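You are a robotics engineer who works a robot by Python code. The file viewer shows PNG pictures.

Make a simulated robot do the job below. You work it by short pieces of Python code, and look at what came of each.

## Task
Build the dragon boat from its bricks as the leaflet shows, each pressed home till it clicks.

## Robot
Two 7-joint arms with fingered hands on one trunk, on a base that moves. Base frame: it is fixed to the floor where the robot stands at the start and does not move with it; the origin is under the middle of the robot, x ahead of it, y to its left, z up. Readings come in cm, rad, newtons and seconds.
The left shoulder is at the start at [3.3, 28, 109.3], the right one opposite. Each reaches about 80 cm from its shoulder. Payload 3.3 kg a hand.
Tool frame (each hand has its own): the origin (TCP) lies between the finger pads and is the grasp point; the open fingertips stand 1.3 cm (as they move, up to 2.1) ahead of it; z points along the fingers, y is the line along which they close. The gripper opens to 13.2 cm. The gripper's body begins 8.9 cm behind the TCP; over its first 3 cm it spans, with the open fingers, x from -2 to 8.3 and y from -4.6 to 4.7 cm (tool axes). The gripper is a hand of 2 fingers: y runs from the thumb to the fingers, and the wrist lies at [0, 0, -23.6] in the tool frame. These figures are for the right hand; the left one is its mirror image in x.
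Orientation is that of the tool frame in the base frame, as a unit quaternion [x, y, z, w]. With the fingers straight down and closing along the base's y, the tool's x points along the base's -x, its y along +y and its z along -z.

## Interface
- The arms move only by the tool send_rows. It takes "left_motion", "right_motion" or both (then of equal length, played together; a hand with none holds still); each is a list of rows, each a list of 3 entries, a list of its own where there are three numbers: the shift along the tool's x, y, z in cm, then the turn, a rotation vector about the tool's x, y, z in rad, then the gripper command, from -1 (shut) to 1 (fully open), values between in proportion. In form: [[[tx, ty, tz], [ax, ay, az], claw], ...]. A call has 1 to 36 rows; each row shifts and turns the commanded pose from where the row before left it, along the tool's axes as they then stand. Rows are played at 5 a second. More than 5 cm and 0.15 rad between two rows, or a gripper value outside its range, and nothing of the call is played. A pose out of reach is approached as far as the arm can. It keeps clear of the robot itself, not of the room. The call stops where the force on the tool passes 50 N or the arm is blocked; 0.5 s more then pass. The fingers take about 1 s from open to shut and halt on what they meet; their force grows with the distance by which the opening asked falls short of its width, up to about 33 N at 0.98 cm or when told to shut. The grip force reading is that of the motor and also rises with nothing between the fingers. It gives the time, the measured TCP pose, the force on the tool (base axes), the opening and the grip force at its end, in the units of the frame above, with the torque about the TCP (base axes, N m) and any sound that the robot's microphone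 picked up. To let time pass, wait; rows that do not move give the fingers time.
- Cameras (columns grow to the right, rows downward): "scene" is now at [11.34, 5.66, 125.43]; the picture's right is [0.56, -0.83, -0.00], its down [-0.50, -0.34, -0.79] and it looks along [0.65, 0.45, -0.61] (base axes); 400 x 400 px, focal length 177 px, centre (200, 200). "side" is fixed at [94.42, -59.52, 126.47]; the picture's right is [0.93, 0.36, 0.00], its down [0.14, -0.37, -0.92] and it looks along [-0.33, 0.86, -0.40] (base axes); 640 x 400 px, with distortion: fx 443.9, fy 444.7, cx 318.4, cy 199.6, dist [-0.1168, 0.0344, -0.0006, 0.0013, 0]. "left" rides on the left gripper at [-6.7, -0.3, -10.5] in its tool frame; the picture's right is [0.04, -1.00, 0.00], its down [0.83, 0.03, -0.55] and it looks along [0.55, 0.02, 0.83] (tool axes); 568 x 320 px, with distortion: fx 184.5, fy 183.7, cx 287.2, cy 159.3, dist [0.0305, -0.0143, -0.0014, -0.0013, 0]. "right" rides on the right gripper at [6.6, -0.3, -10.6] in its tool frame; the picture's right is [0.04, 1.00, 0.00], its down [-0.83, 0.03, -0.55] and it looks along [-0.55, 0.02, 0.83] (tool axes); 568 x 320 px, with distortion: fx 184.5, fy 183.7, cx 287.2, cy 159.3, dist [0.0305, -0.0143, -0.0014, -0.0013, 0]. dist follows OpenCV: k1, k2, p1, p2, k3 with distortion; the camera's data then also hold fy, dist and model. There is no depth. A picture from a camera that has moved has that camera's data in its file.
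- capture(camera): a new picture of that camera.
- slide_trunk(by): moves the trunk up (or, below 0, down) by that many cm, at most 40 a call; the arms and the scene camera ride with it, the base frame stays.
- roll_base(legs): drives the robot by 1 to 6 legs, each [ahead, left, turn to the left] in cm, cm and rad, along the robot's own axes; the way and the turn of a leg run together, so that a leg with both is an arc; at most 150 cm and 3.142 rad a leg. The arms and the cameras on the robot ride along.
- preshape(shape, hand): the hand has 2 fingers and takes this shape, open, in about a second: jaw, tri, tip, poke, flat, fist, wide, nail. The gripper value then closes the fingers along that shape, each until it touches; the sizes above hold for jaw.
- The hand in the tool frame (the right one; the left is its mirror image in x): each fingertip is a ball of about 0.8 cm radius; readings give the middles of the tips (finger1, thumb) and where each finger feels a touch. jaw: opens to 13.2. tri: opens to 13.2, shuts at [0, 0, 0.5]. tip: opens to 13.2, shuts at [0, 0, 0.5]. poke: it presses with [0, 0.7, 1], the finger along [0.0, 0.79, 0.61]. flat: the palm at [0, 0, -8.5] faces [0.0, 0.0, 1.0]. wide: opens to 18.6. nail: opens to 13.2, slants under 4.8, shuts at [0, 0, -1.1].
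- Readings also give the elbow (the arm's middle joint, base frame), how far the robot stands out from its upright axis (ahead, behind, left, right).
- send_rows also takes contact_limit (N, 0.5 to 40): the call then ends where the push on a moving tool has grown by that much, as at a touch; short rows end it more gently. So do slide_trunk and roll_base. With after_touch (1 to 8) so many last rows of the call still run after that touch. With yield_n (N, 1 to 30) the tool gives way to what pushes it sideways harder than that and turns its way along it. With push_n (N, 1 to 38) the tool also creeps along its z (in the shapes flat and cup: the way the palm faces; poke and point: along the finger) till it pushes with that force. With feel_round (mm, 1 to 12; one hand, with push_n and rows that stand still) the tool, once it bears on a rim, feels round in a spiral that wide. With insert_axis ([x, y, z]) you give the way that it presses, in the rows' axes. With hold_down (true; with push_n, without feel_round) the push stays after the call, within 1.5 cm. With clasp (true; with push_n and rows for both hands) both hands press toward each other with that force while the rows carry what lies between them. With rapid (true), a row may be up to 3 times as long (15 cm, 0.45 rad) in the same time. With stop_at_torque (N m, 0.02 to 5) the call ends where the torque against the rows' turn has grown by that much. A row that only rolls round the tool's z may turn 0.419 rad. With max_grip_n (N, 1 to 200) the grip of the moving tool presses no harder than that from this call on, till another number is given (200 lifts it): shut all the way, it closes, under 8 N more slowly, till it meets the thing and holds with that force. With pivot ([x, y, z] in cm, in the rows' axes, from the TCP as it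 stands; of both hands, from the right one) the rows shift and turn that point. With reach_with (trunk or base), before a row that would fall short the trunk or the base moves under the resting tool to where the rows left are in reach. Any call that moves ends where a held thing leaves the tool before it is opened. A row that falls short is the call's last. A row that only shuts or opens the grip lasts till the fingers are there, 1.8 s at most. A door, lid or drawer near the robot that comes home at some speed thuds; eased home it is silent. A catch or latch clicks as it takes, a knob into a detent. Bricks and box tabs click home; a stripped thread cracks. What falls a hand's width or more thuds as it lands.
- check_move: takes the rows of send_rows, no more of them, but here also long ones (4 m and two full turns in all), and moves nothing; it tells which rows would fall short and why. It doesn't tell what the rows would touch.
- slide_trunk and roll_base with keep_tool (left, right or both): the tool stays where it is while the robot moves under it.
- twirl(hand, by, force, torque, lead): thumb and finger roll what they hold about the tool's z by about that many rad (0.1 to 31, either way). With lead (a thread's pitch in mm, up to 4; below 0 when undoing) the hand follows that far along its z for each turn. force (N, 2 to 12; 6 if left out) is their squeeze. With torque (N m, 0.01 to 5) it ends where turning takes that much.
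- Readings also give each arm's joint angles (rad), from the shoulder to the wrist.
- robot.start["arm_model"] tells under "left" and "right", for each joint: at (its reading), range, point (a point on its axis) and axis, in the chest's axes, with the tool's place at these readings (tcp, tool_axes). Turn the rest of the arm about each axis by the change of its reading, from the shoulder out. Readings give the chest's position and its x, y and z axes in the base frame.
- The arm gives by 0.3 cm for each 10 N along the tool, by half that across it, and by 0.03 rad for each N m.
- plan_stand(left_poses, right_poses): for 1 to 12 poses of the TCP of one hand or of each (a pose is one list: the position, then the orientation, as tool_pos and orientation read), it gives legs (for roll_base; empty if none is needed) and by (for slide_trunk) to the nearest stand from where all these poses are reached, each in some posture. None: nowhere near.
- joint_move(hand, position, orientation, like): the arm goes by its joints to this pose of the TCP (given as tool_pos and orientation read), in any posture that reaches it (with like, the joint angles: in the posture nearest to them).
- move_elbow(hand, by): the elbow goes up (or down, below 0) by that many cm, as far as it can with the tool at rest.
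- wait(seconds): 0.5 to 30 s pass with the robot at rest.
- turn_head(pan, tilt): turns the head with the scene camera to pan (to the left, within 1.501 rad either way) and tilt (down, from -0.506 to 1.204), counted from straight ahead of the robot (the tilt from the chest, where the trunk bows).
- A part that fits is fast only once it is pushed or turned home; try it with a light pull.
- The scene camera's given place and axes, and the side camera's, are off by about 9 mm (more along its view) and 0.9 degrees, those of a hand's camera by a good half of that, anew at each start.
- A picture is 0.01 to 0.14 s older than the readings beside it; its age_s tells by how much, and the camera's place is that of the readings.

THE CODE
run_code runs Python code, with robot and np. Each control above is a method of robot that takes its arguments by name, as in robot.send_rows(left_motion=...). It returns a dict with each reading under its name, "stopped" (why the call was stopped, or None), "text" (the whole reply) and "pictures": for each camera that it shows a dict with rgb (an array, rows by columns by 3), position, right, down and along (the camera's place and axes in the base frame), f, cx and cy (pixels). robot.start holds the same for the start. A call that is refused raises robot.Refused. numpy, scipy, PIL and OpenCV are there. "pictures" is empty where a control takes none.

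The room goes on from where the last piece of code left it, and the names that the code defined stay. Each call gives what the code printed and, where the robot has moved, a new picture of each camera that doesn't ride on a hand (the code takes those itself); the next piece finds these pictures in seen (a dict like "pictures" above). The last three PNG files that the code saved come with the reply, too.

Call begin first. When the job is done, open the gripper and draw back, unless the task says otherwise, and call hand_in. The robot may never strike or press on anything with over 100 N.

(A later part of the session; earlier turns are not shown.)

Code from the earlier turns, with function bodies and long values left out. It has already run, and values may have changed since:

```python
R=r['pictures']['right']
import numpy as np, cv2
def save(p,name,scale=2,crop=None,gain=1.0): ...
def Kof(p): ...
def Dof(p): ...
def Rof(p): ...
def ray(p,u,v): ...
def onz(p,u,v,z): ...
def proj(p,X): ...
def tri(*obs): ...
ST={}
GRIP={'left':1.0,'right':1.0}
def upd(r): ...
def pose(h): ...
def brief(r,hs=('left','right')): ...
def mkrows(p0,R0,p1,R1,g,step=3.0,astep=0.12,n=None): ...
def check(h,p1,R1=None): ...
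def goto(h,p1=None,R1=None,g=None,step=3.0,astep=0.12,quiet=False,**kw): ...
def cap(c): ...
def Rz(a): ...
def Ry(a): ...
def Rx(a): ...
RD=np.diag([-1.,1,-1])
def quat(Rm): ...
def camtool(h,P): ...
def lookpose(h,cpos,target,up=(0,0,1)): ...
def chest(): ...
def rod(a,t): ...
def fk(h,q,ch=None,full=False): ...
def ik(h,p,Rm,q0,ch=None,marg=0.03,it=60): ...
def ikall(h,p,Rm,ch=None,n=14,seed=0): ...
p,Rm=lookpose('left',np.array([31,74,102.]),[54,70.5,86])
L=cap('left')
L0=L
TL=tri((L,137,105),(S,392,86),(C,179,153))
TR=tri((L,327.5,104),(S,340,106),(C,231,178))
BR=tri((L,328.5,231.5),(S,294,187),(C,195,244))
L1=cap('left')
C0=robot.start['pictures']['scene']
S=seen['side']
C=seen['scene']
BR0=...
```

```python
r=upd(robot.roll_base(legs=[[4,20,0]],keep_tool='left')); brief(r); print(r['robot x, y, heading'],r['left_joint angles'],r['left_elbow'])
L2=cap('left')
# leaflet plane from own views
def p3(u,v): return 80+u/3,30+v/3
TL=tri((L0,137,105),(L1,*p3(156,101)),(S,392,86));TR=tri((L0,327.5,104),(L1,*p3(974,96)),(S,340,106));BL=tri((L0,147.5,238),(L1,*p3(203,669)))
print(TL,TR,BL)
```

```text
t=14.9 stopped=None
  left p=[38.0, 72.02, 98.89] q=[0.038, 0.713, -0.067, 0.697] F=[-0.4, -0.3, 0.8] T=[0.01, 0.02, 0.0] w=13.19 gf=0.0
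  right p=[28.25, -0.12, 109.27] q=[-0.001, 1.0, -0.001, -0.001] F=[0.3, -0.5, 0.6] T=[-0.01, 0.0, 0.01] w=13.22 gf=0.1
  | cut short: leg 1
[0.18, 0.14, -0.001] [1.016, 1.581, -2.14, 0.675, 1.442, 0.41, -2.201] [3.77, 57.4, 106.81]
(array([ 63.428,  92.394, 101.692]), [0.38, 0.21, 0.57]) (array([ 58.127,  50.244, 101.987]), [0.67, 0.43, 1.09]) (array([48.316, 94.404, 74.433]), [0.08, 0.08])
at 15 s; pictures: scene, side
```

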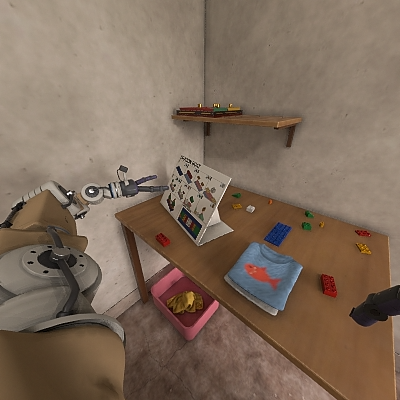

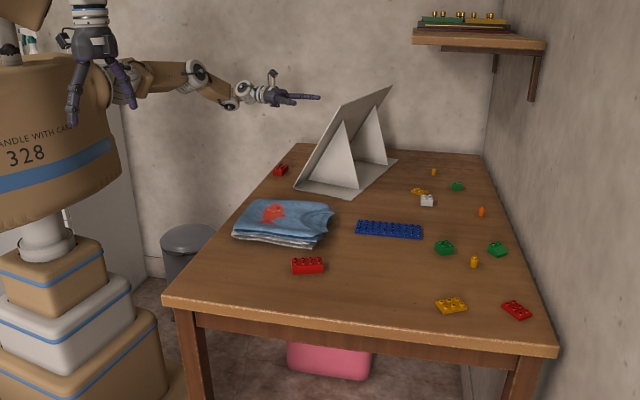

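```python
check('left',[30,58,102],Rm)
r=goto('left',[30,58,102],Rm); print(r['left_joint angles'],r['left_elbow'])
r=upd(robot.roll_base(legs=[[4,18,0]])); brief(r); print(r['robot x, y, heading'],r['left_joint angles'],r['left_elbow'])
TLp=np.array([63.3,92.4,101.8]);TRp=np.array([58.1,50.3,101.9]);BLp=np.array([48.0,94.4,75.8])
eu=(TRp-TLp);W=np.linalg.norm(eu);eu/=W;ev=BLp-TLp;ev-=eu*(ev@eu);H=np.linalg.norm(ev);ev/=H;en=-np.cross(eu,ev);print(W,H,en)
for u,v in[(10,8),(21,8),(32,8),(10,16),(21,16),(32,16),(10,22),(30,22)]:
    tgt=TLp+eu*u+ev*v; p,Rm2=lookpose('left',tgt+en*17.5,tgt)
    q,e,m=ik('left',p,Rm2,ST['left_joint angles']); print(u,v,p,q,round(e,2),round(m,2),fk('left',q,None,True)[2][3])
```

```text
CHECK every row is in reach
left fingertips at the last pose, as now bent (base frame): [[31.7, 65.1, 101.8], [29.5, 50.3, 102.3]]
t=16.8 stopped=None
  left p=[30.09, 57.93, 101.88] q=[0.041, 0.712, -0.064, 0.698] F=[0.7, -0.1, 0.0] T=[0.0, -0.03, -0.02] w=13.19 gf=0.0
  | left joints allow a turn about the tool's z of: [0.0, -6.283]
[0.716, 2.196, -1.894, 1.99, 1.213, 0.386, -3.014] [-6.36, 53.44, 120.33]
t=18.6 stopped=None
  left p=[34.04, 75.91, 101.79] q=[0.041, 0.712, -0.064, 0.698] F=[-0.4, -0.1, 0.6] T=[0.02, 0.02, 0.0] w=13.19 gf=0.1
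  right p=[32.28, 17.85, 109.12] q=[-0.001, 1.0, -0.002, -0.001] F=[0.1, 0.2, 0.1] T=[-0.01, -0.03, 0.0] w=13.22 gf=0.1
[3.77, 17.74, 0.003] [0.716, 2.192, -1.894, 1.99, 1.213, 0.389, -3.012] [-2.59, 71.21, 120.45]
42.420042432793494 30.233439605381037 [-0.853  0.107  0.51 ]
10 8 [53.955 83.596 97.643] [ 0.762  1.529 -1.367  1.172  0.786  0.391 -2.851] 0.0 0.15 [ 10.042  75.134 106.364]
21 8 [52.606 72.679 97.669] [-0.588  1.903 -0.508  1.706  1.229 -0.14  -2.972] 0.01 0.03 [ 13.985  74.142 114.076]
32 8 [51.258 61.762 97.695] [-0.724  2.266 -0.566  1.989  1.436 -0.384 -2.972] 4.99 0.03 [ 21.119  69.516 119.696]
10 16 [49.901 84.081 90.763] [ 0.556  1.395 -1.497  0.935  1.158  0.343 -2.68 ] 0.01 0.31 [ 10.949  74.326 102.212]
21 16 [48.552 73.163 90.789] [-1.122  1.824 -0.214  1.546  1.436 -0.096 -2.972] 1.1 0.03 [ 14.316  74.498 109.011]
32 16 [47.204 62.246 90.815] [-1.006  2.004 -0.359  1.764  1.436 -0.158 -2.972] 7.9 0.03 [ 18.257  73.007 112.17 ]
10 22 [46.86  84.444 85.604] [ 0.276  1.182 -1.223  0.609  1.285  0.471 -2.574] 0.01 0.18 [10.841 72.076 96.061]
30 22 [44.408 64.595 85.651] [ 1.155  1.341 -2.502  1.446  1.436  0.074 -2.972] 7.64 0.03 [ 13.355  74.115 103.209]
at 19 s; pictures: scene, side
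```

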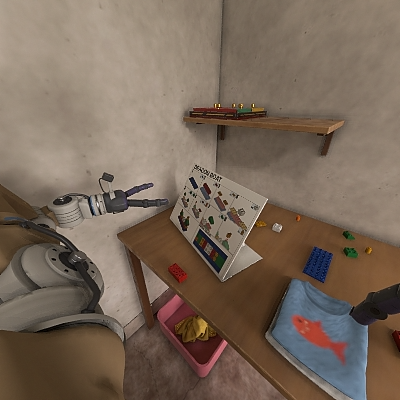

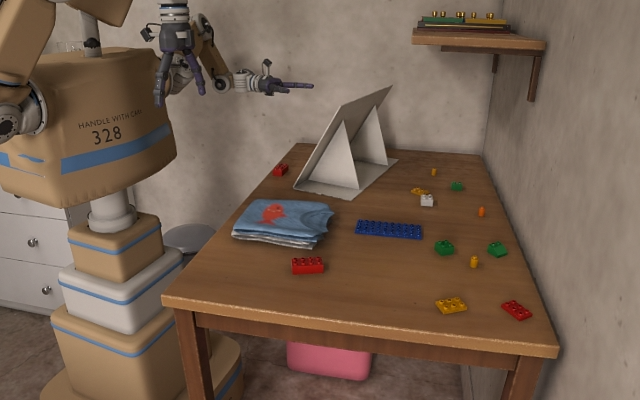

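```python
LV={}
def avgcap(c,n=4):
    ps=[cap(c) for i in range(n)]; P=dict(ps[-1]); P['rgb']=np.mean([p['rgb'].astype(float) for p in ps],0).round().astype(np.uint8); return P
def leafview(u,v,d=17.5):
    tgt=TLp+eu*u+ev*v; p,Rm2=lookpose('left',tgt+en*d,tgt)
    c=check('left',p,Rm2)
    r=goto('left',p,Rm2,step=1.5,contact_limit=4); print(r['left_joint angles'])
    LV[(u,v,d)]=avgcap('left'); return LV[(u,v,d)]
P=leafview(12,14,20); save(P,'a.png',3,crop=(130,0,460,320))
P=leafview(11,13.5); save(P,'b.png',5,crop=(160,40,420,240))
P=leafview(10.5,22); save(P,'c.png',5,crop=(160,60,420,260))
```

```text
CHECK every row is in reach
left fingertips at the last pose, as now bent (base frame): [[50.0, 89.4, 93.6], [48.1, 74.7, 94.2]]
t=26.4 stopped=None
  left p=[48.61, 81.96, 93.78] q=[0.029, 0.688, -0.063, 0.722] F=[-0.5, -0.3, 0.1] T=[-0.01, -0.02, -0.04] w=13.19 gf=0.1
  | left joints allow a turn about the tool's z of: [0.175, -5.76]
[0.826, 1.595, -1.759, 1.292, 1.107, 0.276, -2.826]
CHECK every row is in reach
left fingertips at the last pose, as now bent (base frame): [[52.4, 90.4, 92.8], [50.6, 75.6, 93.3]]
t=28.1 stopped=None
  left p=[50.92, 83.15, 92.92] q=[0.028, 0.687, -0.057, 0.724] F=[0.4, -0.9, -0.2] T=[-0.01, 0.02, 0.0] w=13.19 gf=0.0
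  | left joints allow a turn about the tool's z of: [0.175, -5.76]
[0.833, 1.496, -1.737, 1.129, 1.093, 0.291, -2.766]
CHECK every row is in reach
left fingertips at the last pose, as now bent (base frame): [[48.3, 91.2, 85.4], [46.4, 76.4, 86.0]]
t=32.5 stopped=None
  left p=[46.97, 83.98, 85.69] q=[0.028, 0.687, -0.056, 0.724] F=[0.4, 0.0, 0.4] T=[-0.04, -0.03, 0.0] w=13.19 gf=0.1
  | left joints allow a turn about the tool's z of: [0.524, -6.283]
[0.443, 1.22, -1.662, 0.606, 1.428, 0.209, -2.482]
at 33 s; pictures: scene, side, a.png, b.png, c.png
```

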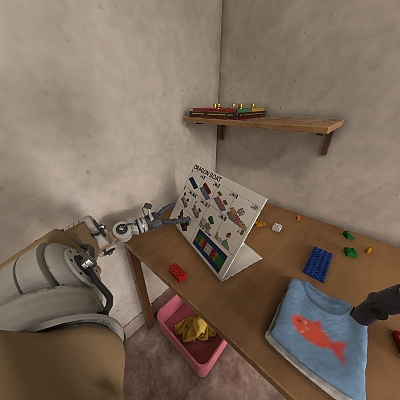

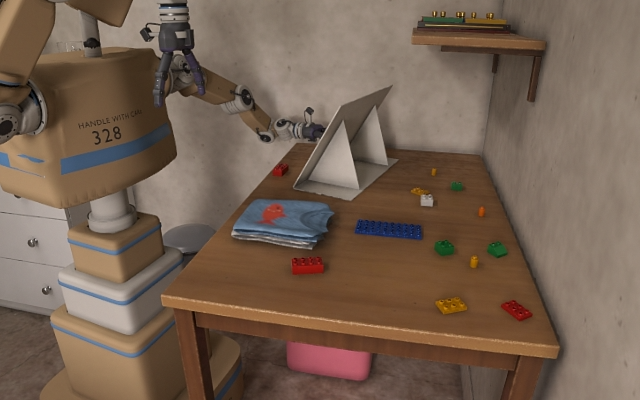

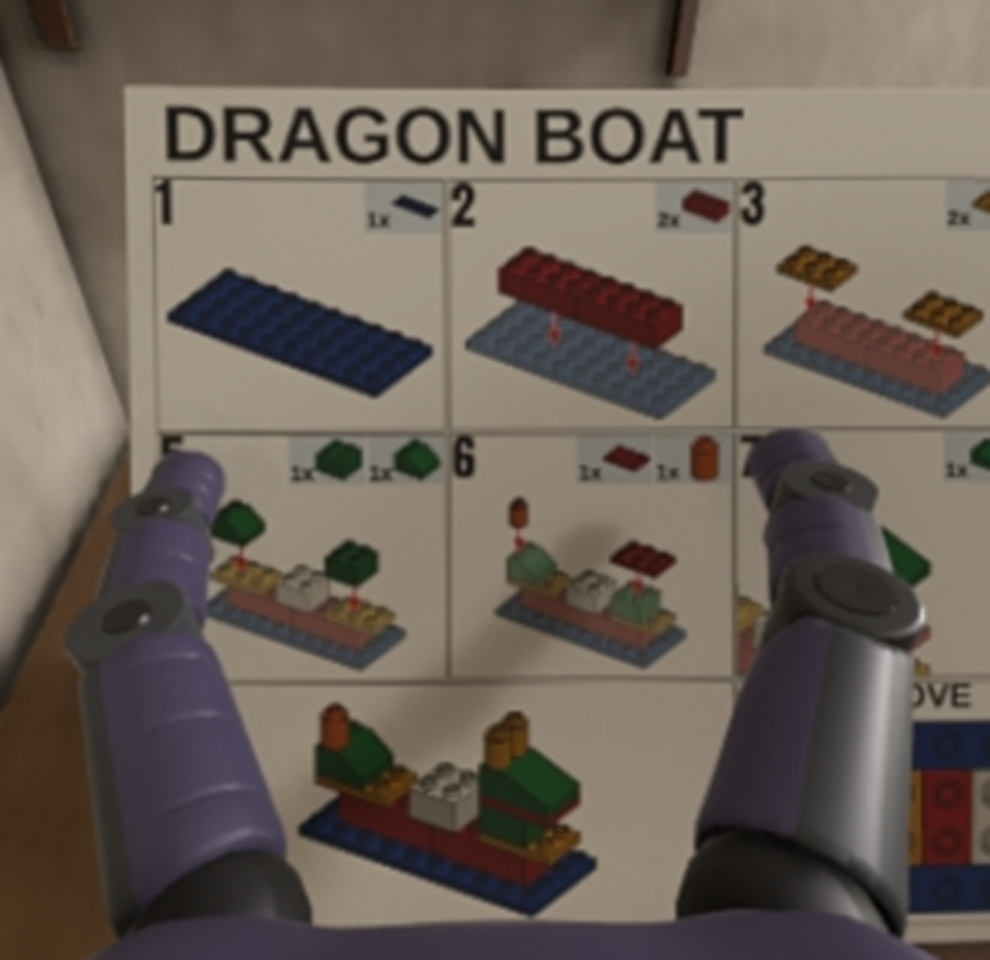

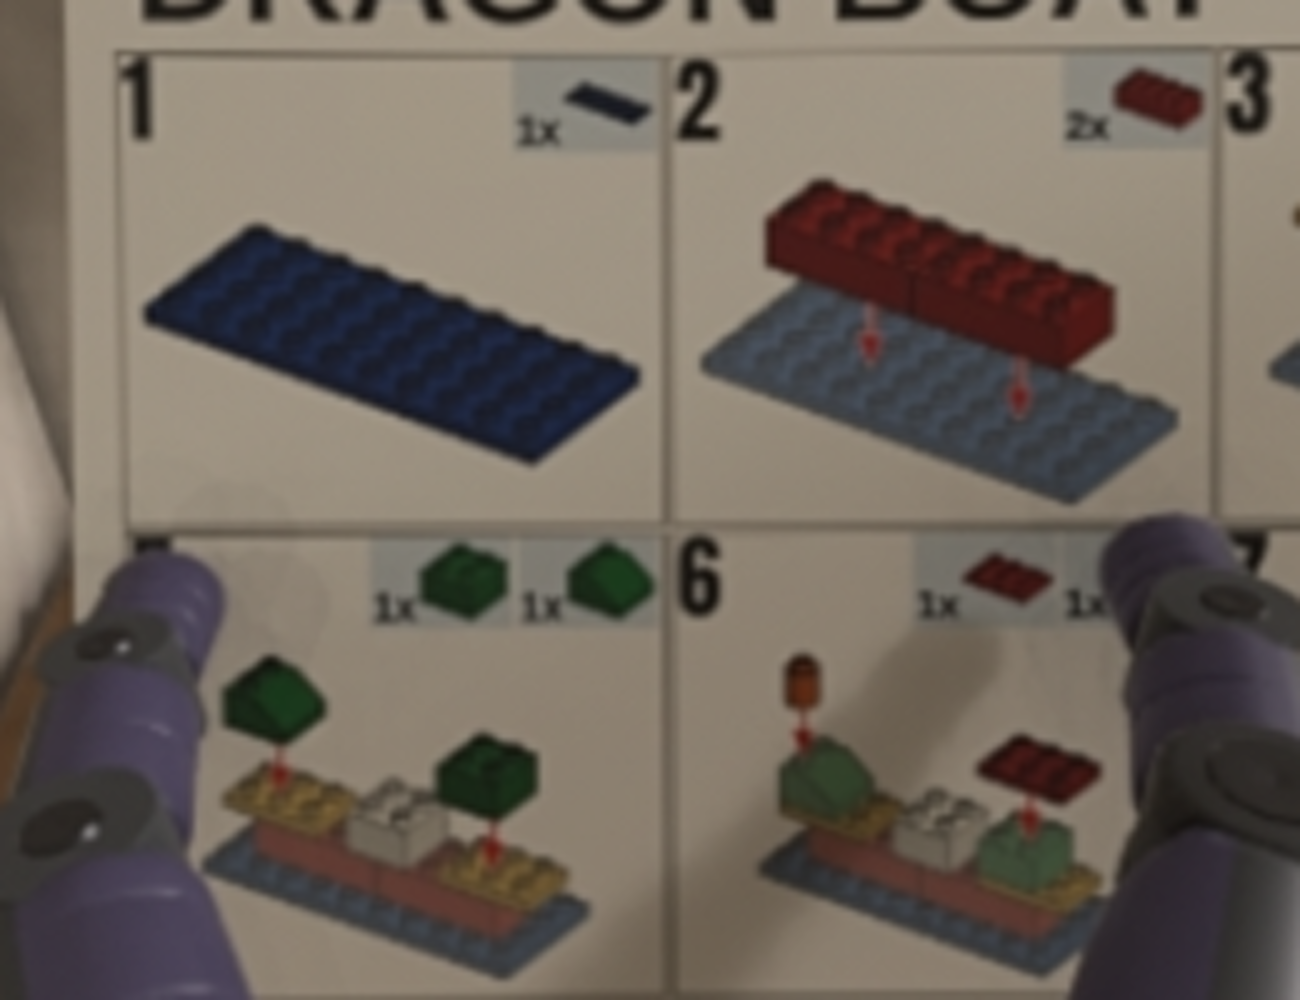

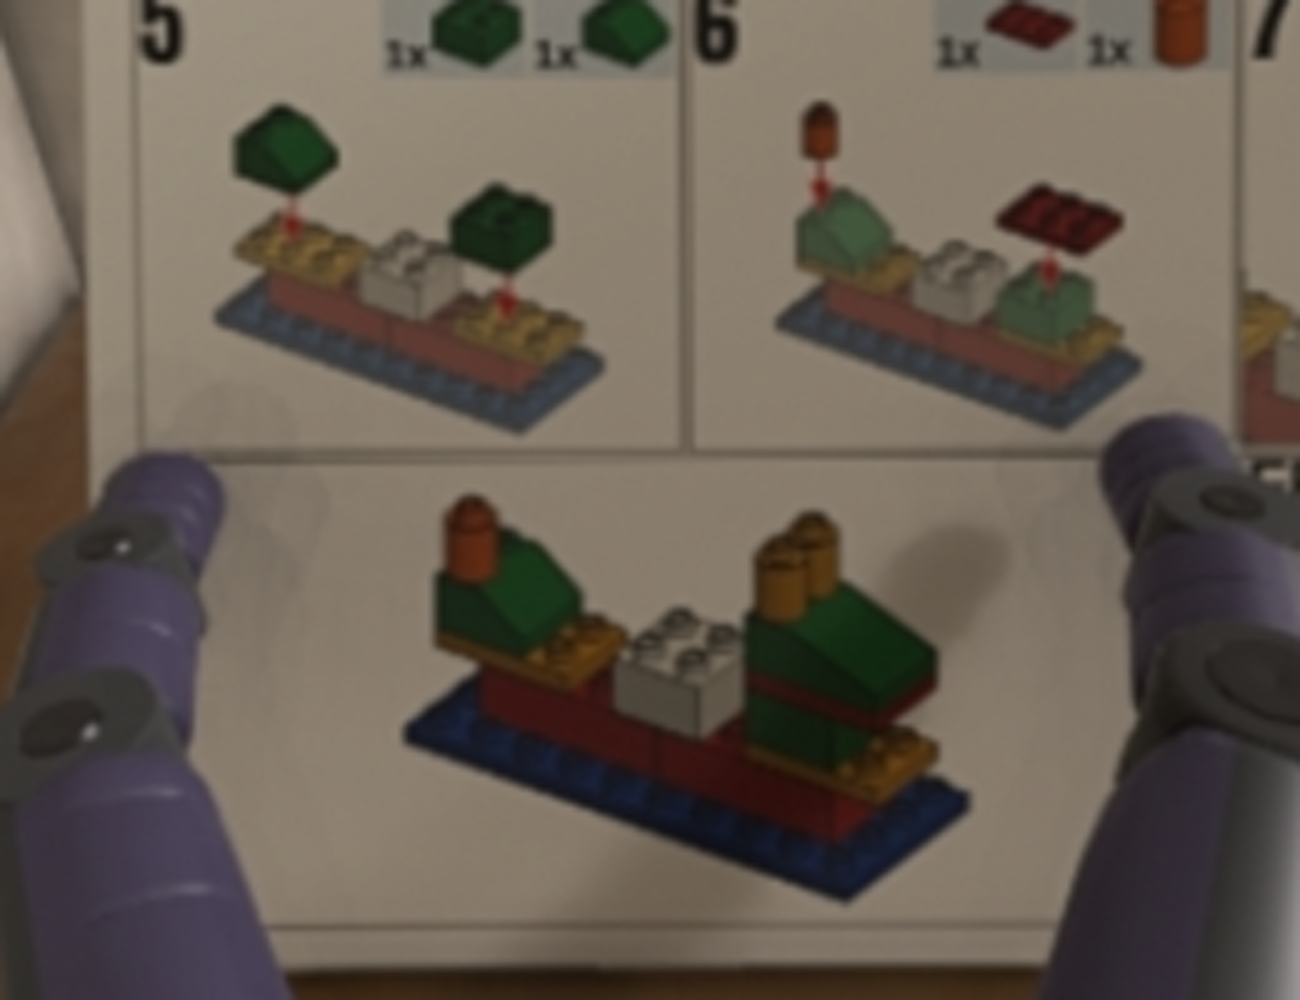

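```python
tgt=TLp+eu*14+ev*14; p,Rm2=lookpose('left',tgt+en*21,tgt)
goto('left',p,Rm2,step=1.5,contact_limit=4)
r=upd(robot.roll_base(legs=[[-1.5,-19,0]])); brief(r,('left',)); print(r['robot x, y, heading'])
def avgcap(c,n=4,w=True):
    if w: upd(robot.wait(seconds=0.5))
    ps=[cap(c) for i in range(n)]; P=dict(ps[-1]); P['rgb']=np.mean([p['rgb'].astype(float) for p in ps],0).round().astype(np.uint8); return P
P=leafview(31,13.5,18); save(P,'b.png',5,crop=(160,40,420,240),gain=1.3)
P=leafview(31,21,18); save(P,'c.png',5,crop=(160,60,420,260),gain=1.3)
```

```text
t=37.3 stopped=None
  left p=[47.27, 80.26, 94.21] q=[0.033, 0.69, -0.06, 0.721] F=[0.8, -0.6, -0.1] T=[0.0, -0.01, 0.03] w=13.19 gf=0.0
  | left joints allow a turn about the tool's z of: [0.0, -5.934]
t=39.2 stopped=None
  left p=[45.55, 61.97, 94.28] q=[0.028, 0.691, -0.057, 0.72] F=[-0.1, 0.4, 0.4] T=[0.01, 0.0, 0.0] w=13.19 gf=0.0
[2.49, -0.45, 0.006]
CHECK every row is in reach
left fingertips at the last pose, as now bent (base frame): [[49.7, 70.4, 92.9], [47.8, 55.7, 93.5]]
t=41.6 stopped=None
  left p=[48.27, 63.29, 93.04] q=[0.028, 0.687, -0.063, 0.723] F=[0.5, 0.1, 0.5] T=[-0.01, 0.02, -0.01] w=13.19 gf=0.0
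  | left joints allow a turn about the tool's z of: [0.175, -5.76]
[0.613, 1.553, -1.522, 1.267, 1.079, 0.271, -2.841]
CHECK every row is in reach
left fingertips at the last pose, as now bent (base frame): [[45.8, 70.8, 86.7], [43.9, 56.0, 87.2]]
t=45.5 stopped=None
  left p=[44.3, 63.29, 86.79] q=[0.029, 0.687, -0.059, 0.724] F=[-0.3, -0.4, -0.4] T=[-0.02, 0.02, 0.0] w=13.19 gf=0.0
  | left joints allow a turn about the tool's z of: [0.349, -5.934]
[0.405, 1.384, -1.592, 1.007, 1.372, 0.213, -2.724]
at 46 s; pictures: scene, side, b.png, c.png
```

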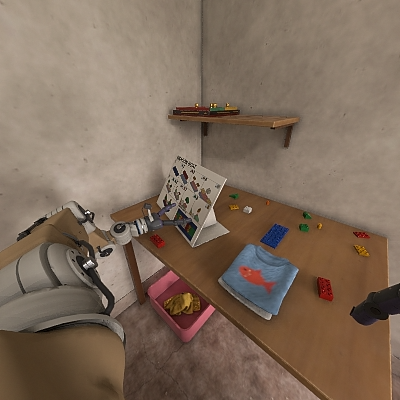

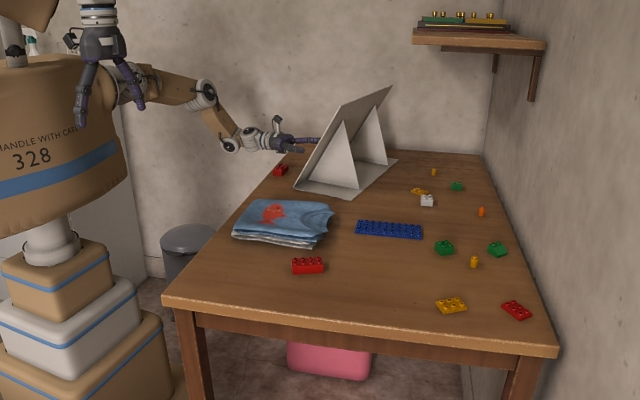

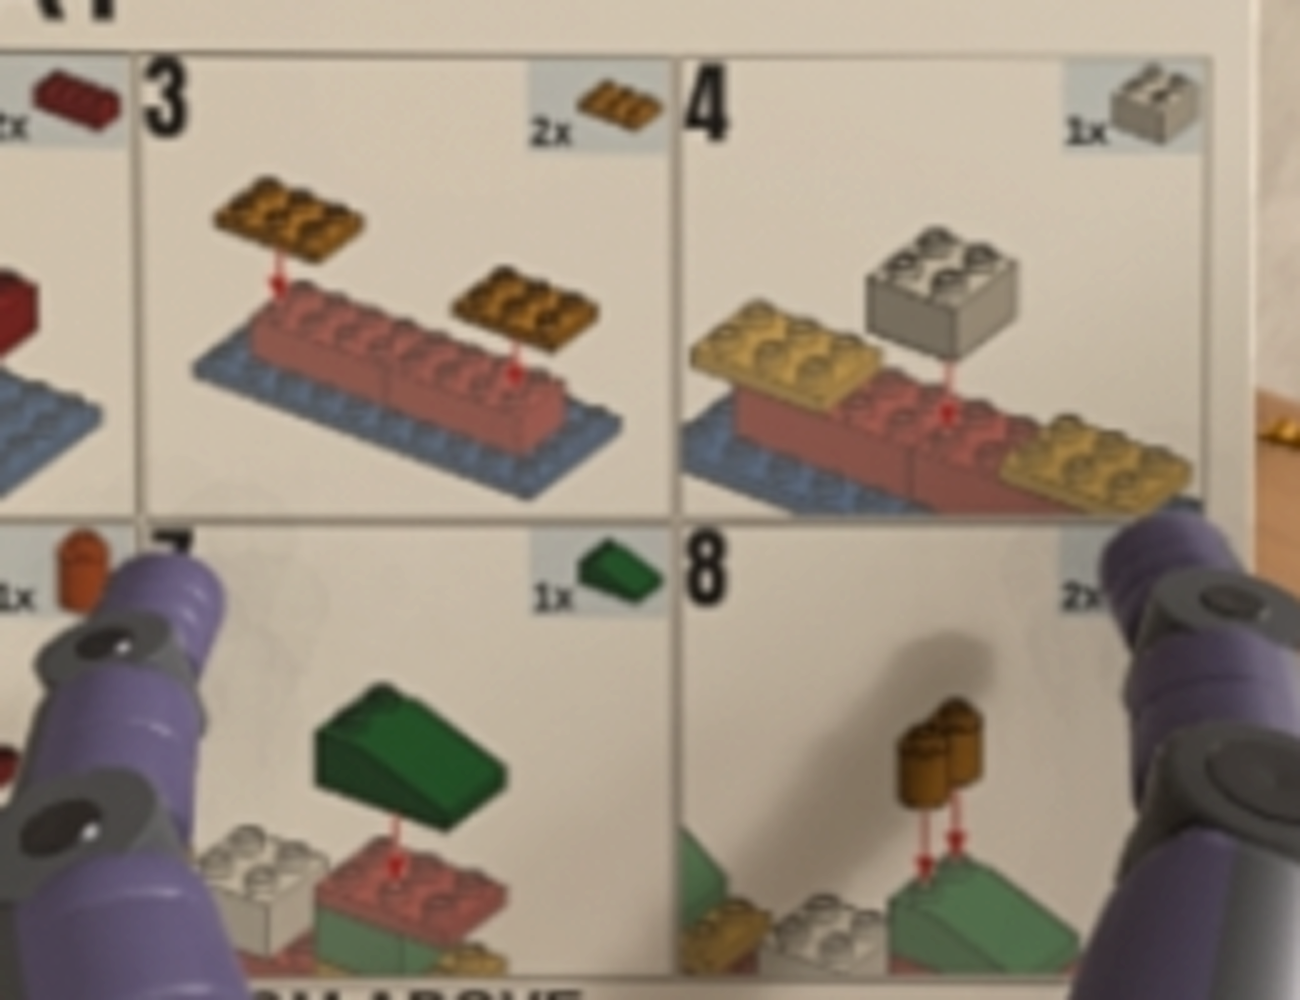

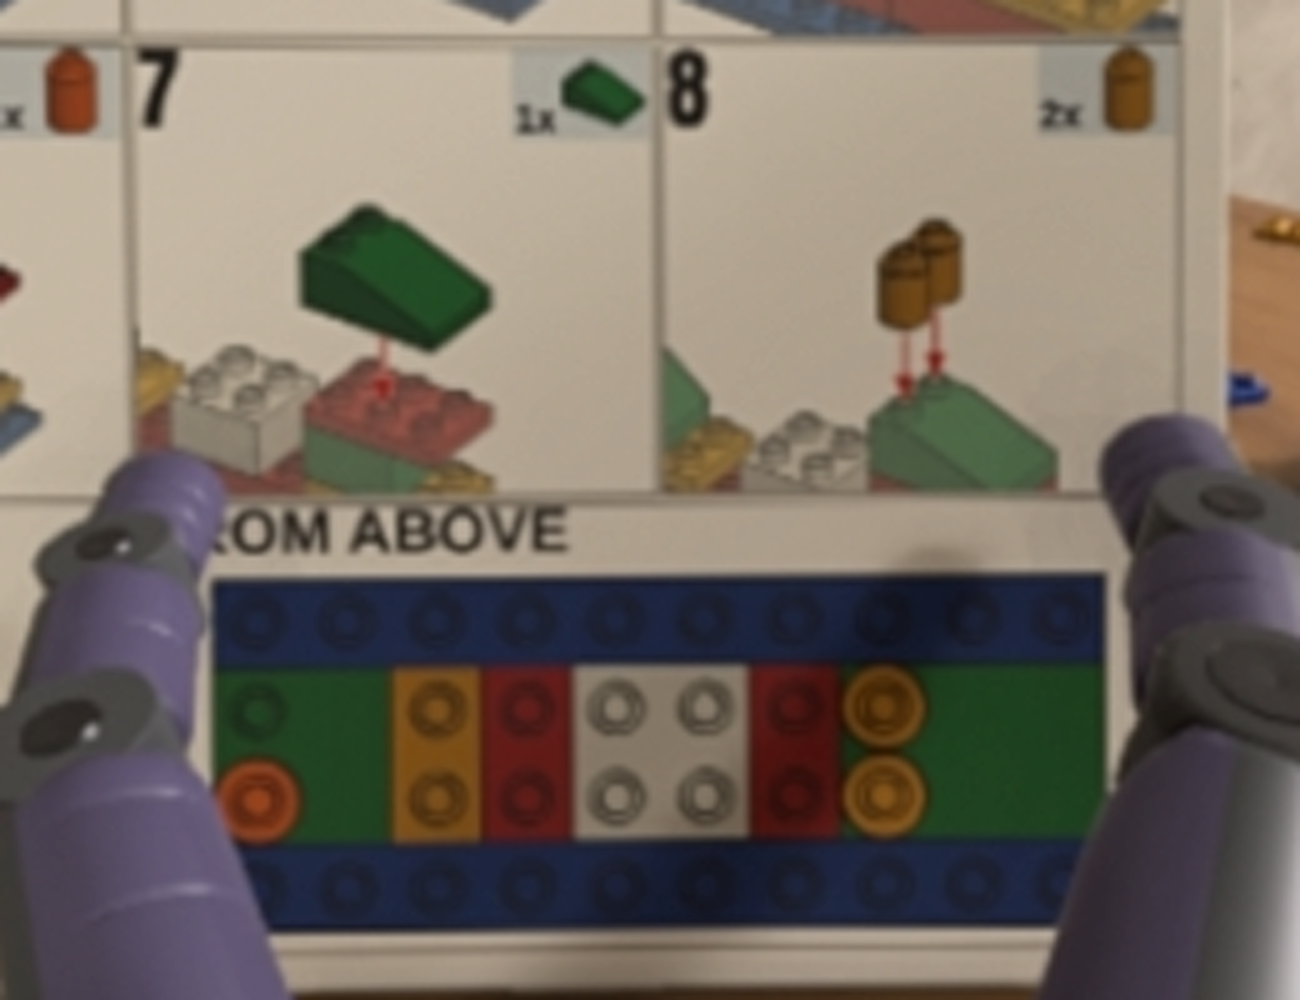

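```python
r=goto('left',[34,58,100],step=2)
print([onz(L0,u/2,v/2,77.5) for u,v in[(537,549),(601,535),(609,570),(541,586)]])
def Rdn(yaw): return Rz(np.radians(yaw))@RD
for yaw in[-170,-125,-80,-35,10,55,100,145]:
    s=ikall('left',[32.5,65,77],Rdn(yaw))
    print(yaw,[(o[0].round(2).tolist(),round(o[1],2),o[2].round(0).tolist()) for o in s[:3]])
```

```text
t=48.3 stopped=None
  left p=[34.03, 58.3, 100.15] q=[0.029, 0.687, -0.059, 0.724] F=[-0.1, 0.3, 0.2] T=[-0.02, -0.01, -0.01] w=13.19 gf=0.1
  | left joints allow a turn about the tool's z of: [0.0, -6.109]
[array([34.423, 66.547, 77.5  ]), array([34.721, 60.402, 77.5  ]), array([31.715, 60.315, 77.5  ]), array([31.42 , 66.396, 77.5  ])]
-170 [([-0.69, 2.05, -0.05, 1.29, -0.8, 0.55, 0.3], 0.46, [17.0, 54.0, 117.0]), ([2.05, 0.61, 2.17, 1.29, 0.82, 0.54, 1.31], 0.4, [27.0, 46.0, 117.0]), ([-0.73, 2.26, -0.43, 1.38, -0.25, 0.66, 0.65], 0.3, [20.0, 51.0, 120.0])]
-125 [([2.05, 0.61, 2.17, 1.29, 0.82, 0.54, 2.09], 0.4, [27.0, 46.0, 117.0]), ([-0.71, 2.24, -0.39, 1.37, -0.32, 0.65, 1.39], 0.33, [19.0, 51.0, 120.0]), ([1.83, 1.33, -1.94, 1.05, -1.44, 0.13, 0.67], 0.03, [15.0, 55.0, 110.0])]
-80 [([-0.68, 2.13, -0.2, 1.33, -0.62, 0.6, 1.99], 0.44, [18.0, 53.0, 118.0]), ([1.83, 1.33, -1.94, 1.05, -1.44, 0.13, 1.45], 0.03, [15.0, 55.0, 110.0]), ([1.69, 0.55, 1.73, 1.02, 1.44, 0.14, -2.97], 0.03, [29.0, 46.0, 110.0])]
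-35 [([-0.74, 1.97, 0.16, 1.24, -1.0, 0.47, 2.53], 0.41, [16.0, 54.0, 115.0]), ([1.9, 0.57, 2.0, 1.2, 1.1, 0.41, -2.43], 0.36, [28.0, 46.0, 114.0]), ([-0.97, 2.48, -0.84, 1.34, 0.56, 0.61, -2.78], 0.08, [25.0, 47.0, 119.0])]
10 [([1.99, 0.59, 2.09, 1.26, 0.95, 0.49, -1.75], 0.47, [27.0, 46.0, 116.0]), ([-0.76, 2.31, -0.51, 1.38, -0.11, 0.66, -2.41], 0.26, [21.0, 50.0, 120.0]), ([-0.9, 2.44, -0.74, 1.37, 0.36, 0.64, -2.12], 0.12, [24.0, 48.0, 119.0])]
55 [([2.04, 0.6, 2.15, 1.28, 0.84, 0.53, -1.03], 0.41, [27.0, 46.0, 117.0]), ([-0.69, 2.17, -0.27, 1.35, -0.51, 0.62, -1.87], 0.4, [18.0, 52.0, 119.0]), ([-0.86, 2.41, -0.69, 1.38, 0.25, 0.66, -1.41], 0.15, [23.0, 49.0, 120.0])]
100 [([-0.68, 2.13, -0.21, 1.33, -0.61, 0.6, -1.14], 0.43, [18.0, 53.0, 118.0]), ([-0.74, 2.28, -0.46, 1.38, -0.19, 0.66, -0.89], 0.28, [20.0, 51.0, 120.0]), ([1.83, 1.33, -1.94, 1.05, -1.44, 0.13, -1.69], 0.03, [15.0, 55.0, 110.0])]
145 [([-0.68, 2.13, -0.2, 1.33, -0.62, 0.6, -0.37], 0.44, [18.0, 53.0, 118.0]), ([-0.74, 2.28, -0.47, 1.38, -0.19, 0.66, -0.1], 0.28, [20.0, 51.0, 120.0])]
at 48 s; pictures: scene, side
```

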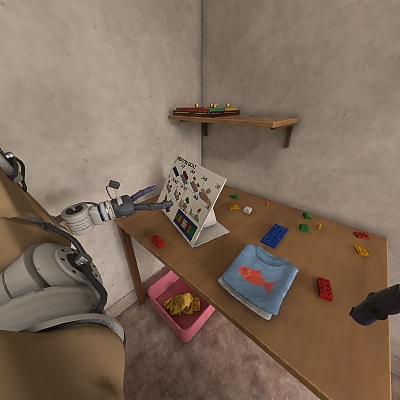

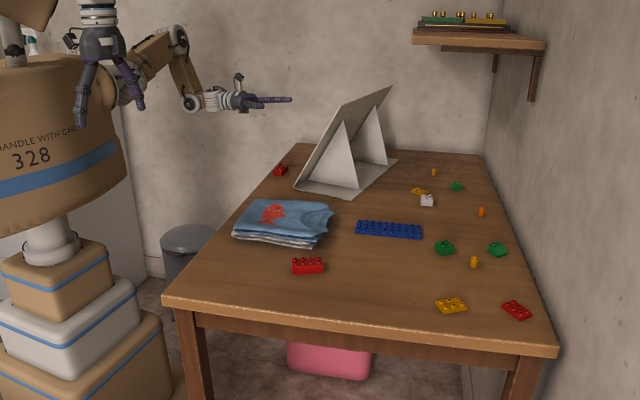

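```python
r=goto('left',[28,62,102],step=2); print(r['left_joint angles'])
p=np.array([26,60,97.]);Rm=Rdn(92.5)
q,e,m=ik('left',p,Rm,[-0.68,2.13,-0.21,1.33,-0.61,0.6,-1.14]); print(q,e,m)
q0=np.array(ST['left_joint angles'])
for t in np.linspace(0,1,6): print(fk('left',q0+(q-q0)*t)[0])
check('left',p,Rm)
```

```text
t=49.5 stopped=None
  left p=[27.91, 61.8, 102.08] q=[0.03, 0.687, -0.06, 0.724] F=[-0.1, -0.5, -1.9] T=[0.02, 0.03, -0.02] w=13.19 gf=0.1
  | left joints allow a turn about the tool's z of: [0.175, -6.283]
[0.962, 2.168, -2.133, 1.749, 1.346, 0.52, -2.845]
[ 0.102  2.398 -0.423  1.674 -1.108  0.784 -1.439] 0.0190391674232703 0.1672230232085936
[ 27.662  61.694 102.244]
[30.882 63.44  97.764]
[31.701 64.606 94.667]
[30.713 64.725 93.509]
[28.625 63.3   94.387]
[26.002 60.002 96.984]
CHECK left hand would fall short: row 7, 8, 9, 10, 11, 12, 13, 14, 15 (row 7: joint 2, 5 at its end (1 is at the shoulder); short by 0.3 cm and 0.157 rad; another posture of the arm reaches the last pose; with reach_with the robot looks for a place from which the rows are in reach)
left fingertips at the last pose, as now bent (base frame): [[18.7, 59.7, 96.5], [33.6, 60.4, 96.5]]
at 49 s; pictures: scene, side
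```

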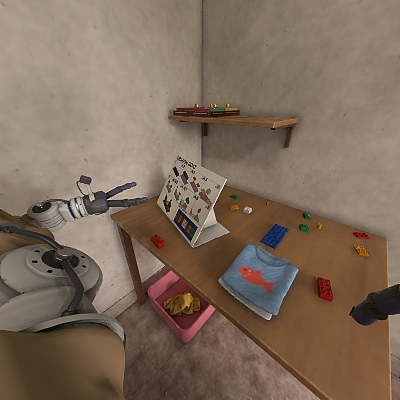

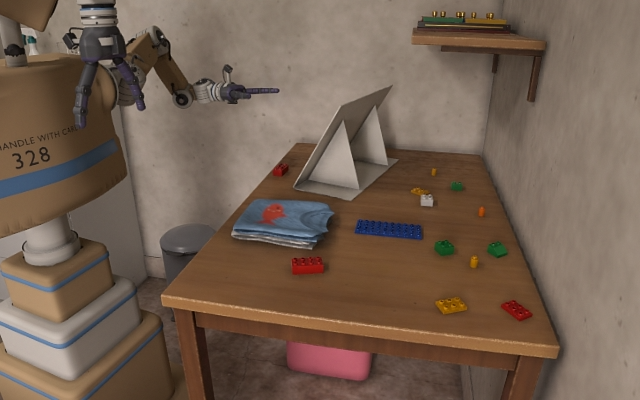

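```python
r=upd(robot.joint_move(hand='left',position=p.tolist(),orientation=quat(Rm),like=q.tolist())); brief(r,('left',)); print(r['left_joint angles'])
check('left',[32,63.5,86])
r=goto('left',[32,63.5,86],Rdn(92.5),step=2); print(r['left_joint angles'],r['left_elbow'])
P=avgcap('left'); save(P,'l.png',2.5)
```

```text
t=52.5 stopped=None
  left p=[25.92, 59.92, 97.01] q=[0.722, -0.692, 0.001, 0.001] F=[-0.1, 0.1, 0.0] T=[0.0, -0.04, -0.03] w=13.19 gf=0.0
[0.122, 2.419, -0.45, 1.688, -1.087, 0.799, -1.435]
CHECK every row is in reach
left fingertips at the last pose, as now bent (base frame): [[24.7, 63.3, 85.5], [39.6, 64.0, 85.5]]
t=54.4 stopped=None
  left p=[32.11, 63.69, 85.89] q=[0.723, -0.691, -0.001, 0.0] F=[0.0, -0.7, -0.3] T=[0.01, 0.01, -0.02] w=13.19 gf=0.1
  | left joints allow a turn about the tool's z of: [2.094, -4.538]
[-0.323, 2.208, -0.283, 1.442, -0.887, 0.665, -1.375] [14.22, 51.56, 123.48]
at 55 s; pictures: scene, side, l.png
```

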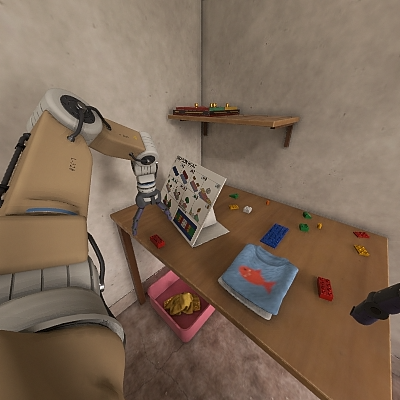

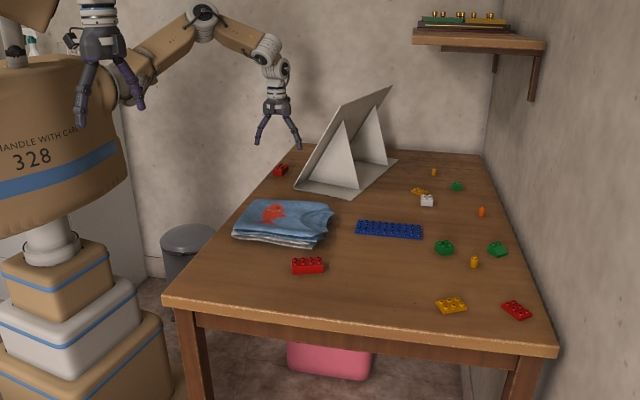

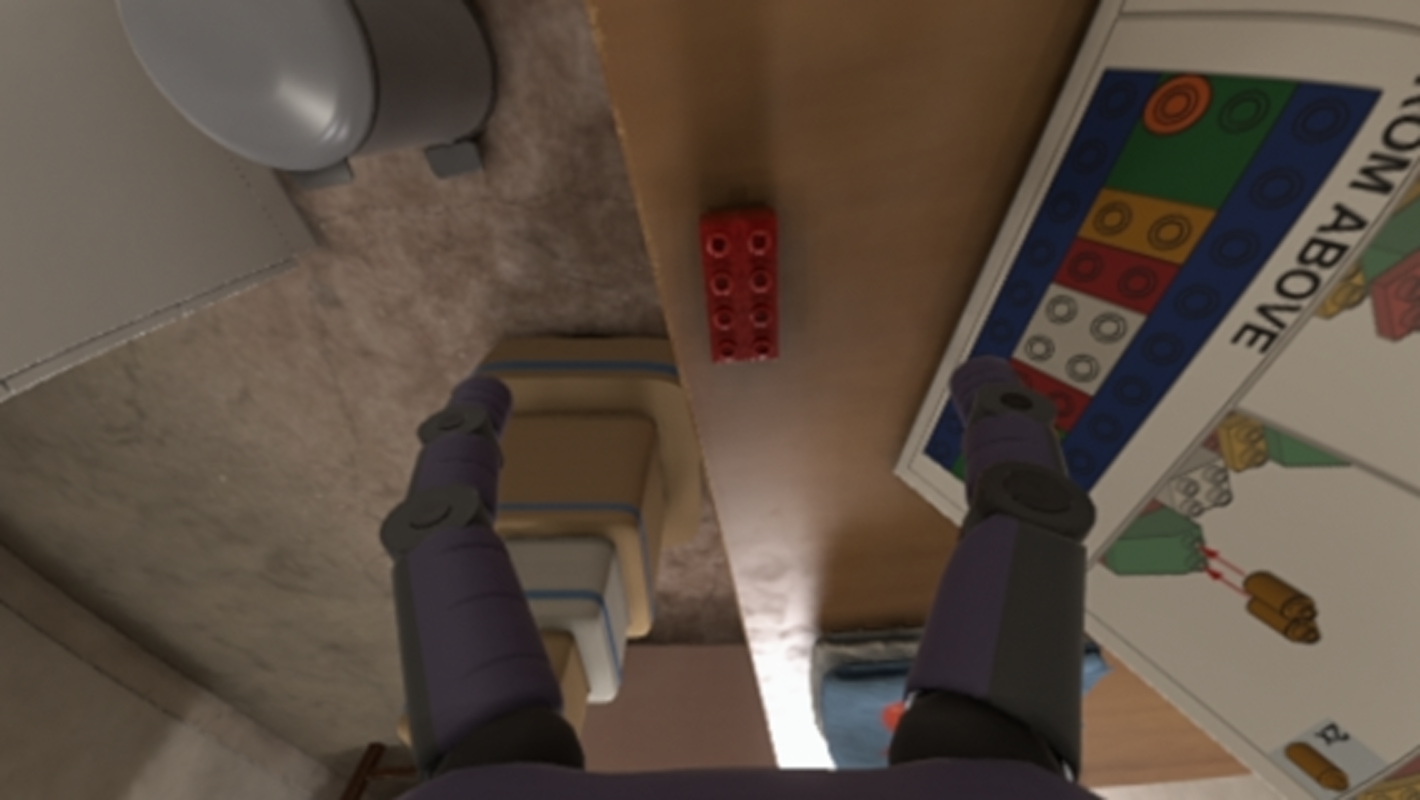

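```python
def grip(h,g,n=1,quiet=True,**kw):
    GRIP[h]=g
    r=upd(robot.send_rows(**{h+'_motion':[[[0,0,0],[0,0,0],float(g)]]*n},**kw))
    if not quiet or r['stopped']: brief(r,(h,))
    return r
P_red2=P
ims=[]
for sh in['jaw','tip','nail']:
    upd(robot.preshape(shape=sh,hand='left'))
    for g in[0.3,0,-0.3,-0.5,-0.75,-1]:
        r=grip('left',g,2); print(sh,g,r['left_width'],r['left_fingertips'],r['left_grip_force'])
        if g in(-0.5,-1): ims.append(cap('left')['rgb'][80:320,170:410])
save(np.vstack([np.hstack(ims[0::2]),np.hstack(ims[1::2])]),'a.png',2)
upd(robot.preshape(shape='jaw',hand='left'));GRIP['left']=1
```

```text
jaw 0.3 8.38 [[0.0, 5.07, 0.57], [0.02, -5.04, 0.44]] 0.1
jaw 0 6.64 [[0.0, 4.06, 0.53], [-0.01, -4.18, 0.45]] 0.2
jaw -0.3 4.45 [[0.06, 3.05, 0.57], [0.0, -3.04, 0.47]] 0.1
jaw -0.5 3.2 [[0.04, 2.43, 0.47], [-0.02, -2.41, 0.55]] 0.0
jaw -0.75 1.66 [[0.0, 1.51, 0.51], [0.08, -1.58, 0.4]] 0.0
jaw -1 0.0 [[-0.03, 0.41, 0.45], [0.0, -0.59, 0.44]] 33.2
tip 0.3 8.36 [[0.06, 5.04, 0.47], [0.03, -5.15, 0.54]] 0.0
tip 0 6.61 [[0.0, 4.06, 0.56], [-0.02, -4.22, 0.5]] 0.1
tip -0.3 4.48 [[0.02, 3.11, 0.45], [-0.06, -3.16, 0.46]] 0.1
tip -0.5 3.24 [[-0.05, 2.4, 0.44], [0.0, -2.48, 0.49]] 0.1
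tip -0.75 1.49 [[-0.02, 1.58, 0.58], [0.01, -1.75, 0.49]] 0.0
tip -1 0.02 [[-0.02, 0.47, 0.45], [0.04, -0.47, 0.32]] 32.9
nail 0.3 8.3 [[-0.05, 5.06, 0.51], [-0.05, -5.13, 0.55]] 0.0
nail 0 6.61 [[0.06, 3.95, 0.23], [-0.04, -4.07, 0.11]] 0.1
nail -0.3 4.78 [[0.04, 3.11, -1.1], [0.04, -3.2, -1.08]] 0.2
nail -0.5 3.08 [[-0.02, 2.32, -1.09], [-0.02, -2.38, -1.2]] 0.0
nail -0.75 1.55 [[-0.08, 1.3, -1.23], [0.0, -1.6, -1.22]] 0.0
nail -1 0.0 [[-0.07, 0.42, -1.24], [-0.01, -0.63, -1.33]] 33.4
at 85 s; pictures: scene, side, a.png
```

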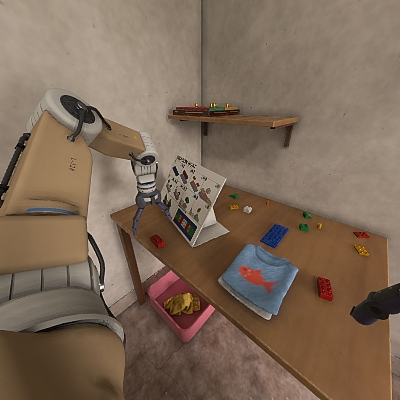

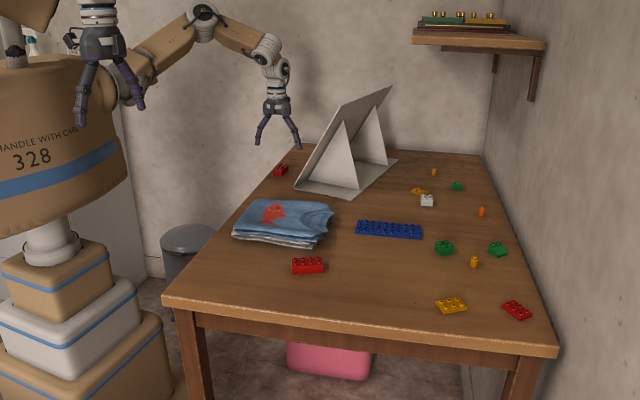

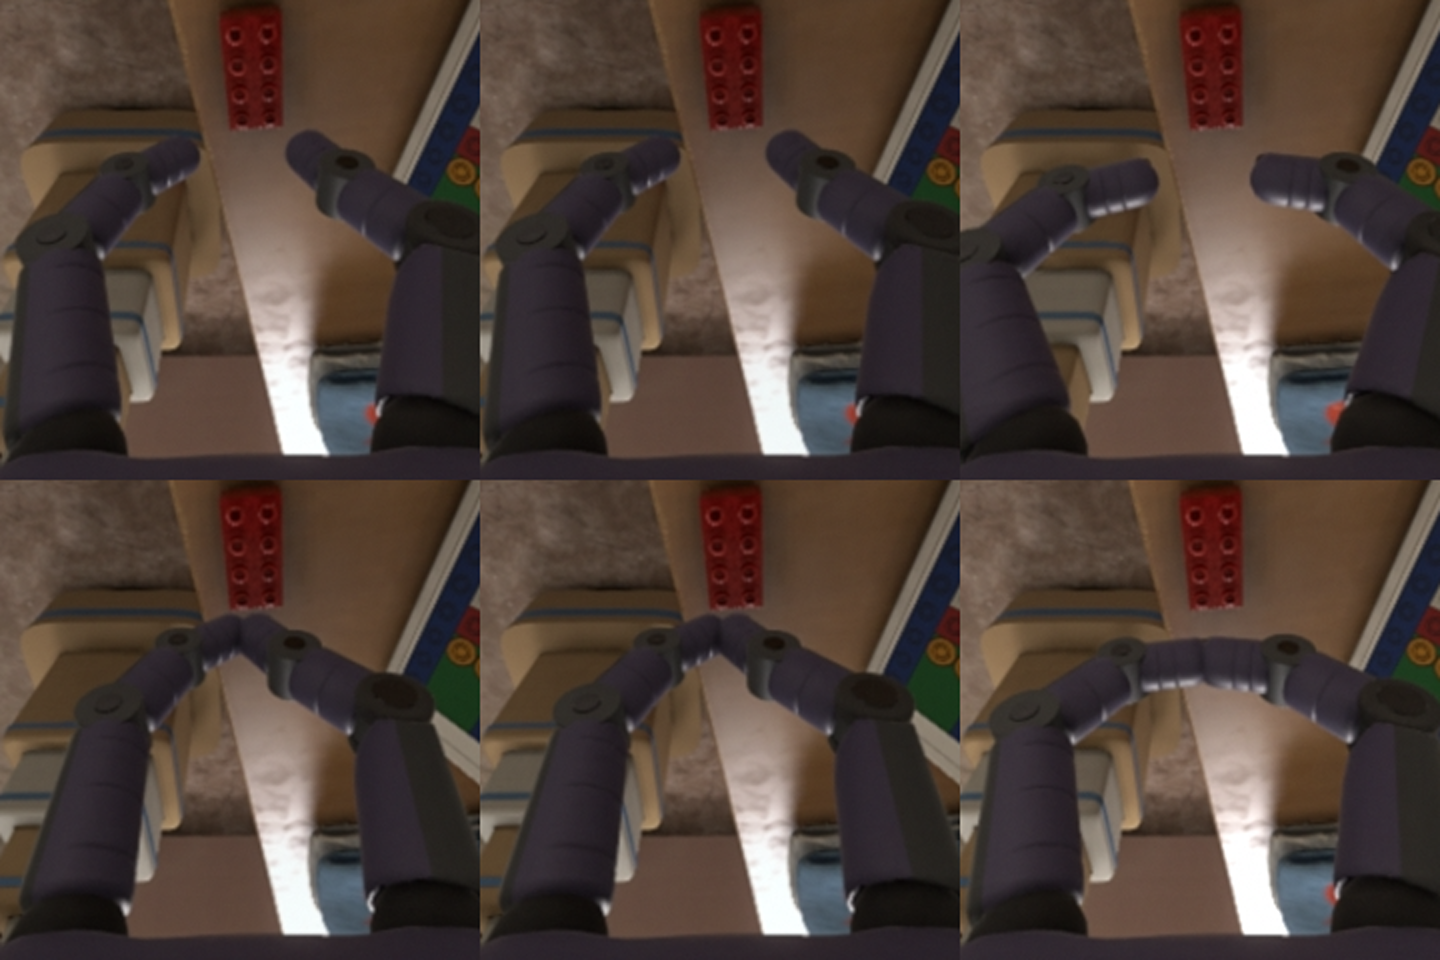

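```python
def shot(h,n=2):
    upd(robot.wait(seconds=0.5))
    P=avgcap(h,n,False); P['tp'],P['tR']=pose(h); P['hand']=h; return P
CALL=[]
base=np.array([32,63.5,86.])
plan=[([0,0,0],92.5,0,0),([0,1,-3],92.5,0,0),([-1,0,0],140,0,0),([-2,0,0],185,0,0),([-1,0,2],140,0.3,0),([-1,-2,0],92.5,0.35,0),([-1,3,0],92.5,-0.3,0),([-2,0,0],92.5,0,0.3),([-1,0,0],45,0,0),([-2,0,0],0,0,0),([-1,0,-1],92.5,0,0)]
for d,yaw,ay,ax in plan:
    Rm=Rdn(yaw)@Ry(ay)@Rx(ax)
    q,e,m=ik('left',base+d,Rm,ST['left_joint angles'])
    pts=fk('left',q,None,True)[2]
    print(d,yaw,round(e,2),round(m,2),pts[5].round(0))
```

```text
[0, 0, 0] 92.5 0.01 0.37 [ 32.  63. 110.]
[0, 1, -3] 92.5 0.02 0.42 [ 32.  64. 107.]
[-1, 0, 0] 140 0.01 0.4 [ 31.  63. 110.]
[-2, 0, 0] 185 0.01 0.41 [ 30.  63. 110.]
[-1, 0, 2] 140 0.0 0.51 [ 26.  68. 111.]
[-1, -2, 0] 92.5 0.0 0.39 [ 31.  70. 108.]
[-1, 3, 0] 92.5 0.01 0.37 [ 31.  60. 109.]
[-2, 0, 0] 92.5 0.0 0.49 [ 23.  63. 109.]
[-1, 0, 0] 45 0.01 0.3 [ 31.  63. 110.]
[-2, 0, 0] 0 0.0 0.1 [ 30.  63. 110.]
[-1, 0, -1] 92.5 0.01 0.4 [ 31.  63. 109.]
at 85 s; pictures: none, as the robot has not moved
```

```python
for d,yaw,ay,ax in plan:
    Rm=Rdn(yaw)@Ry(ay)@Rx(ax)
    r=goto('left',base+d,Rm,quiet=True)
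    if r['stopped']: break
    CALL.append(shot('left'))
    print(ST['left_tool_pos'],ST['left_orientation'],ST['left_joint angles'])
th=[P['rgb'] for P in CALL]+[np.zeros_like(CALL[0]['rgb'])]
save(np.vstack([np.hstack(th[i:i+3]) for i in range(0,12,3)]),'a.png',1)
for P in CALL[:4]: print(P['tR'].T@(P['position']-P['tp']))
```

```text
[32.03, 63.54, 86.15] [0.723, -0.691, 0.0, 0.0] [-0.312, 2.211, -0.284, 1.452, -0.89, 0.663, -1.372]
[31.88, 64.49, 82.88] [0.723, -0.691, 0.0, 0.0] [-0.393, 2.155, -0.269, 1.415, -0.836, 0.623, -1.375]
[31.14, 63.4, 86.16] [0.939, -0.345, -0.003, -0.001] [-0.253, 2.112, -0.173, 1.442, -1.103, 0.567, -0.654]
[30.15, 63.44, 85.99] [0.999, 0.044, 0.001, 0.004] [-0.178, 2.023, -0.124, 1.429, -1.241, 0.492, 0.054]
[30.82, 63.58, 87.98] [0.93, -0.337, 0.14, 0.048] [0.157, 2.0, -0.457, 1.381, -1.068, 0.709, -0.81]
[31.05, 61.4, 86.09] [0.712, -0.68, 0.126, 0.122] [-0.469, 2.173, -0.379, 1.187, -0.693, 1.162, -1.44]
[30.92, 66.54, 86.03] [0.712, -0.686, -0.108, -0.106] [-0.29, 2.316, -0.386, 1.691, -0.792, 0.314, -1.189]
[30.14, 63.5, 85.97] [0.714, -0.684, 0.104, -0.107] [0.281, 2.176, -0.806, 1.773, -0.595, 0.428, -1.339]
[30.84, 63.32, 86.04] [-0.386, 0.923, 0.0, -0.003] [-0.323, 2.344, -0.525, 1.546, -0.541, 0.724, -2.021]
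[30.0, 63.72, 85.83] [0.001, 1.0, 0.0, 0.001] [-0.356, 2.424, -0.672, 1.592, -0.291, 0.733, -2.698]
[30.94, 63.49, 84.97] [0.722, -0.692, 0.0, -0.003] [-0.283, 2.218, -0.37, 1.515, -0.798, 0.634, -1.326]
[ -6.553  -0.297 -10.56 ]
[ -6.596  -0.249 -10.64 ]
[ -6.606  -0.19  -10.499]
[ -6.748  -0.271 -10.494]
at 109 s; pictures: scene, side, a.png
```

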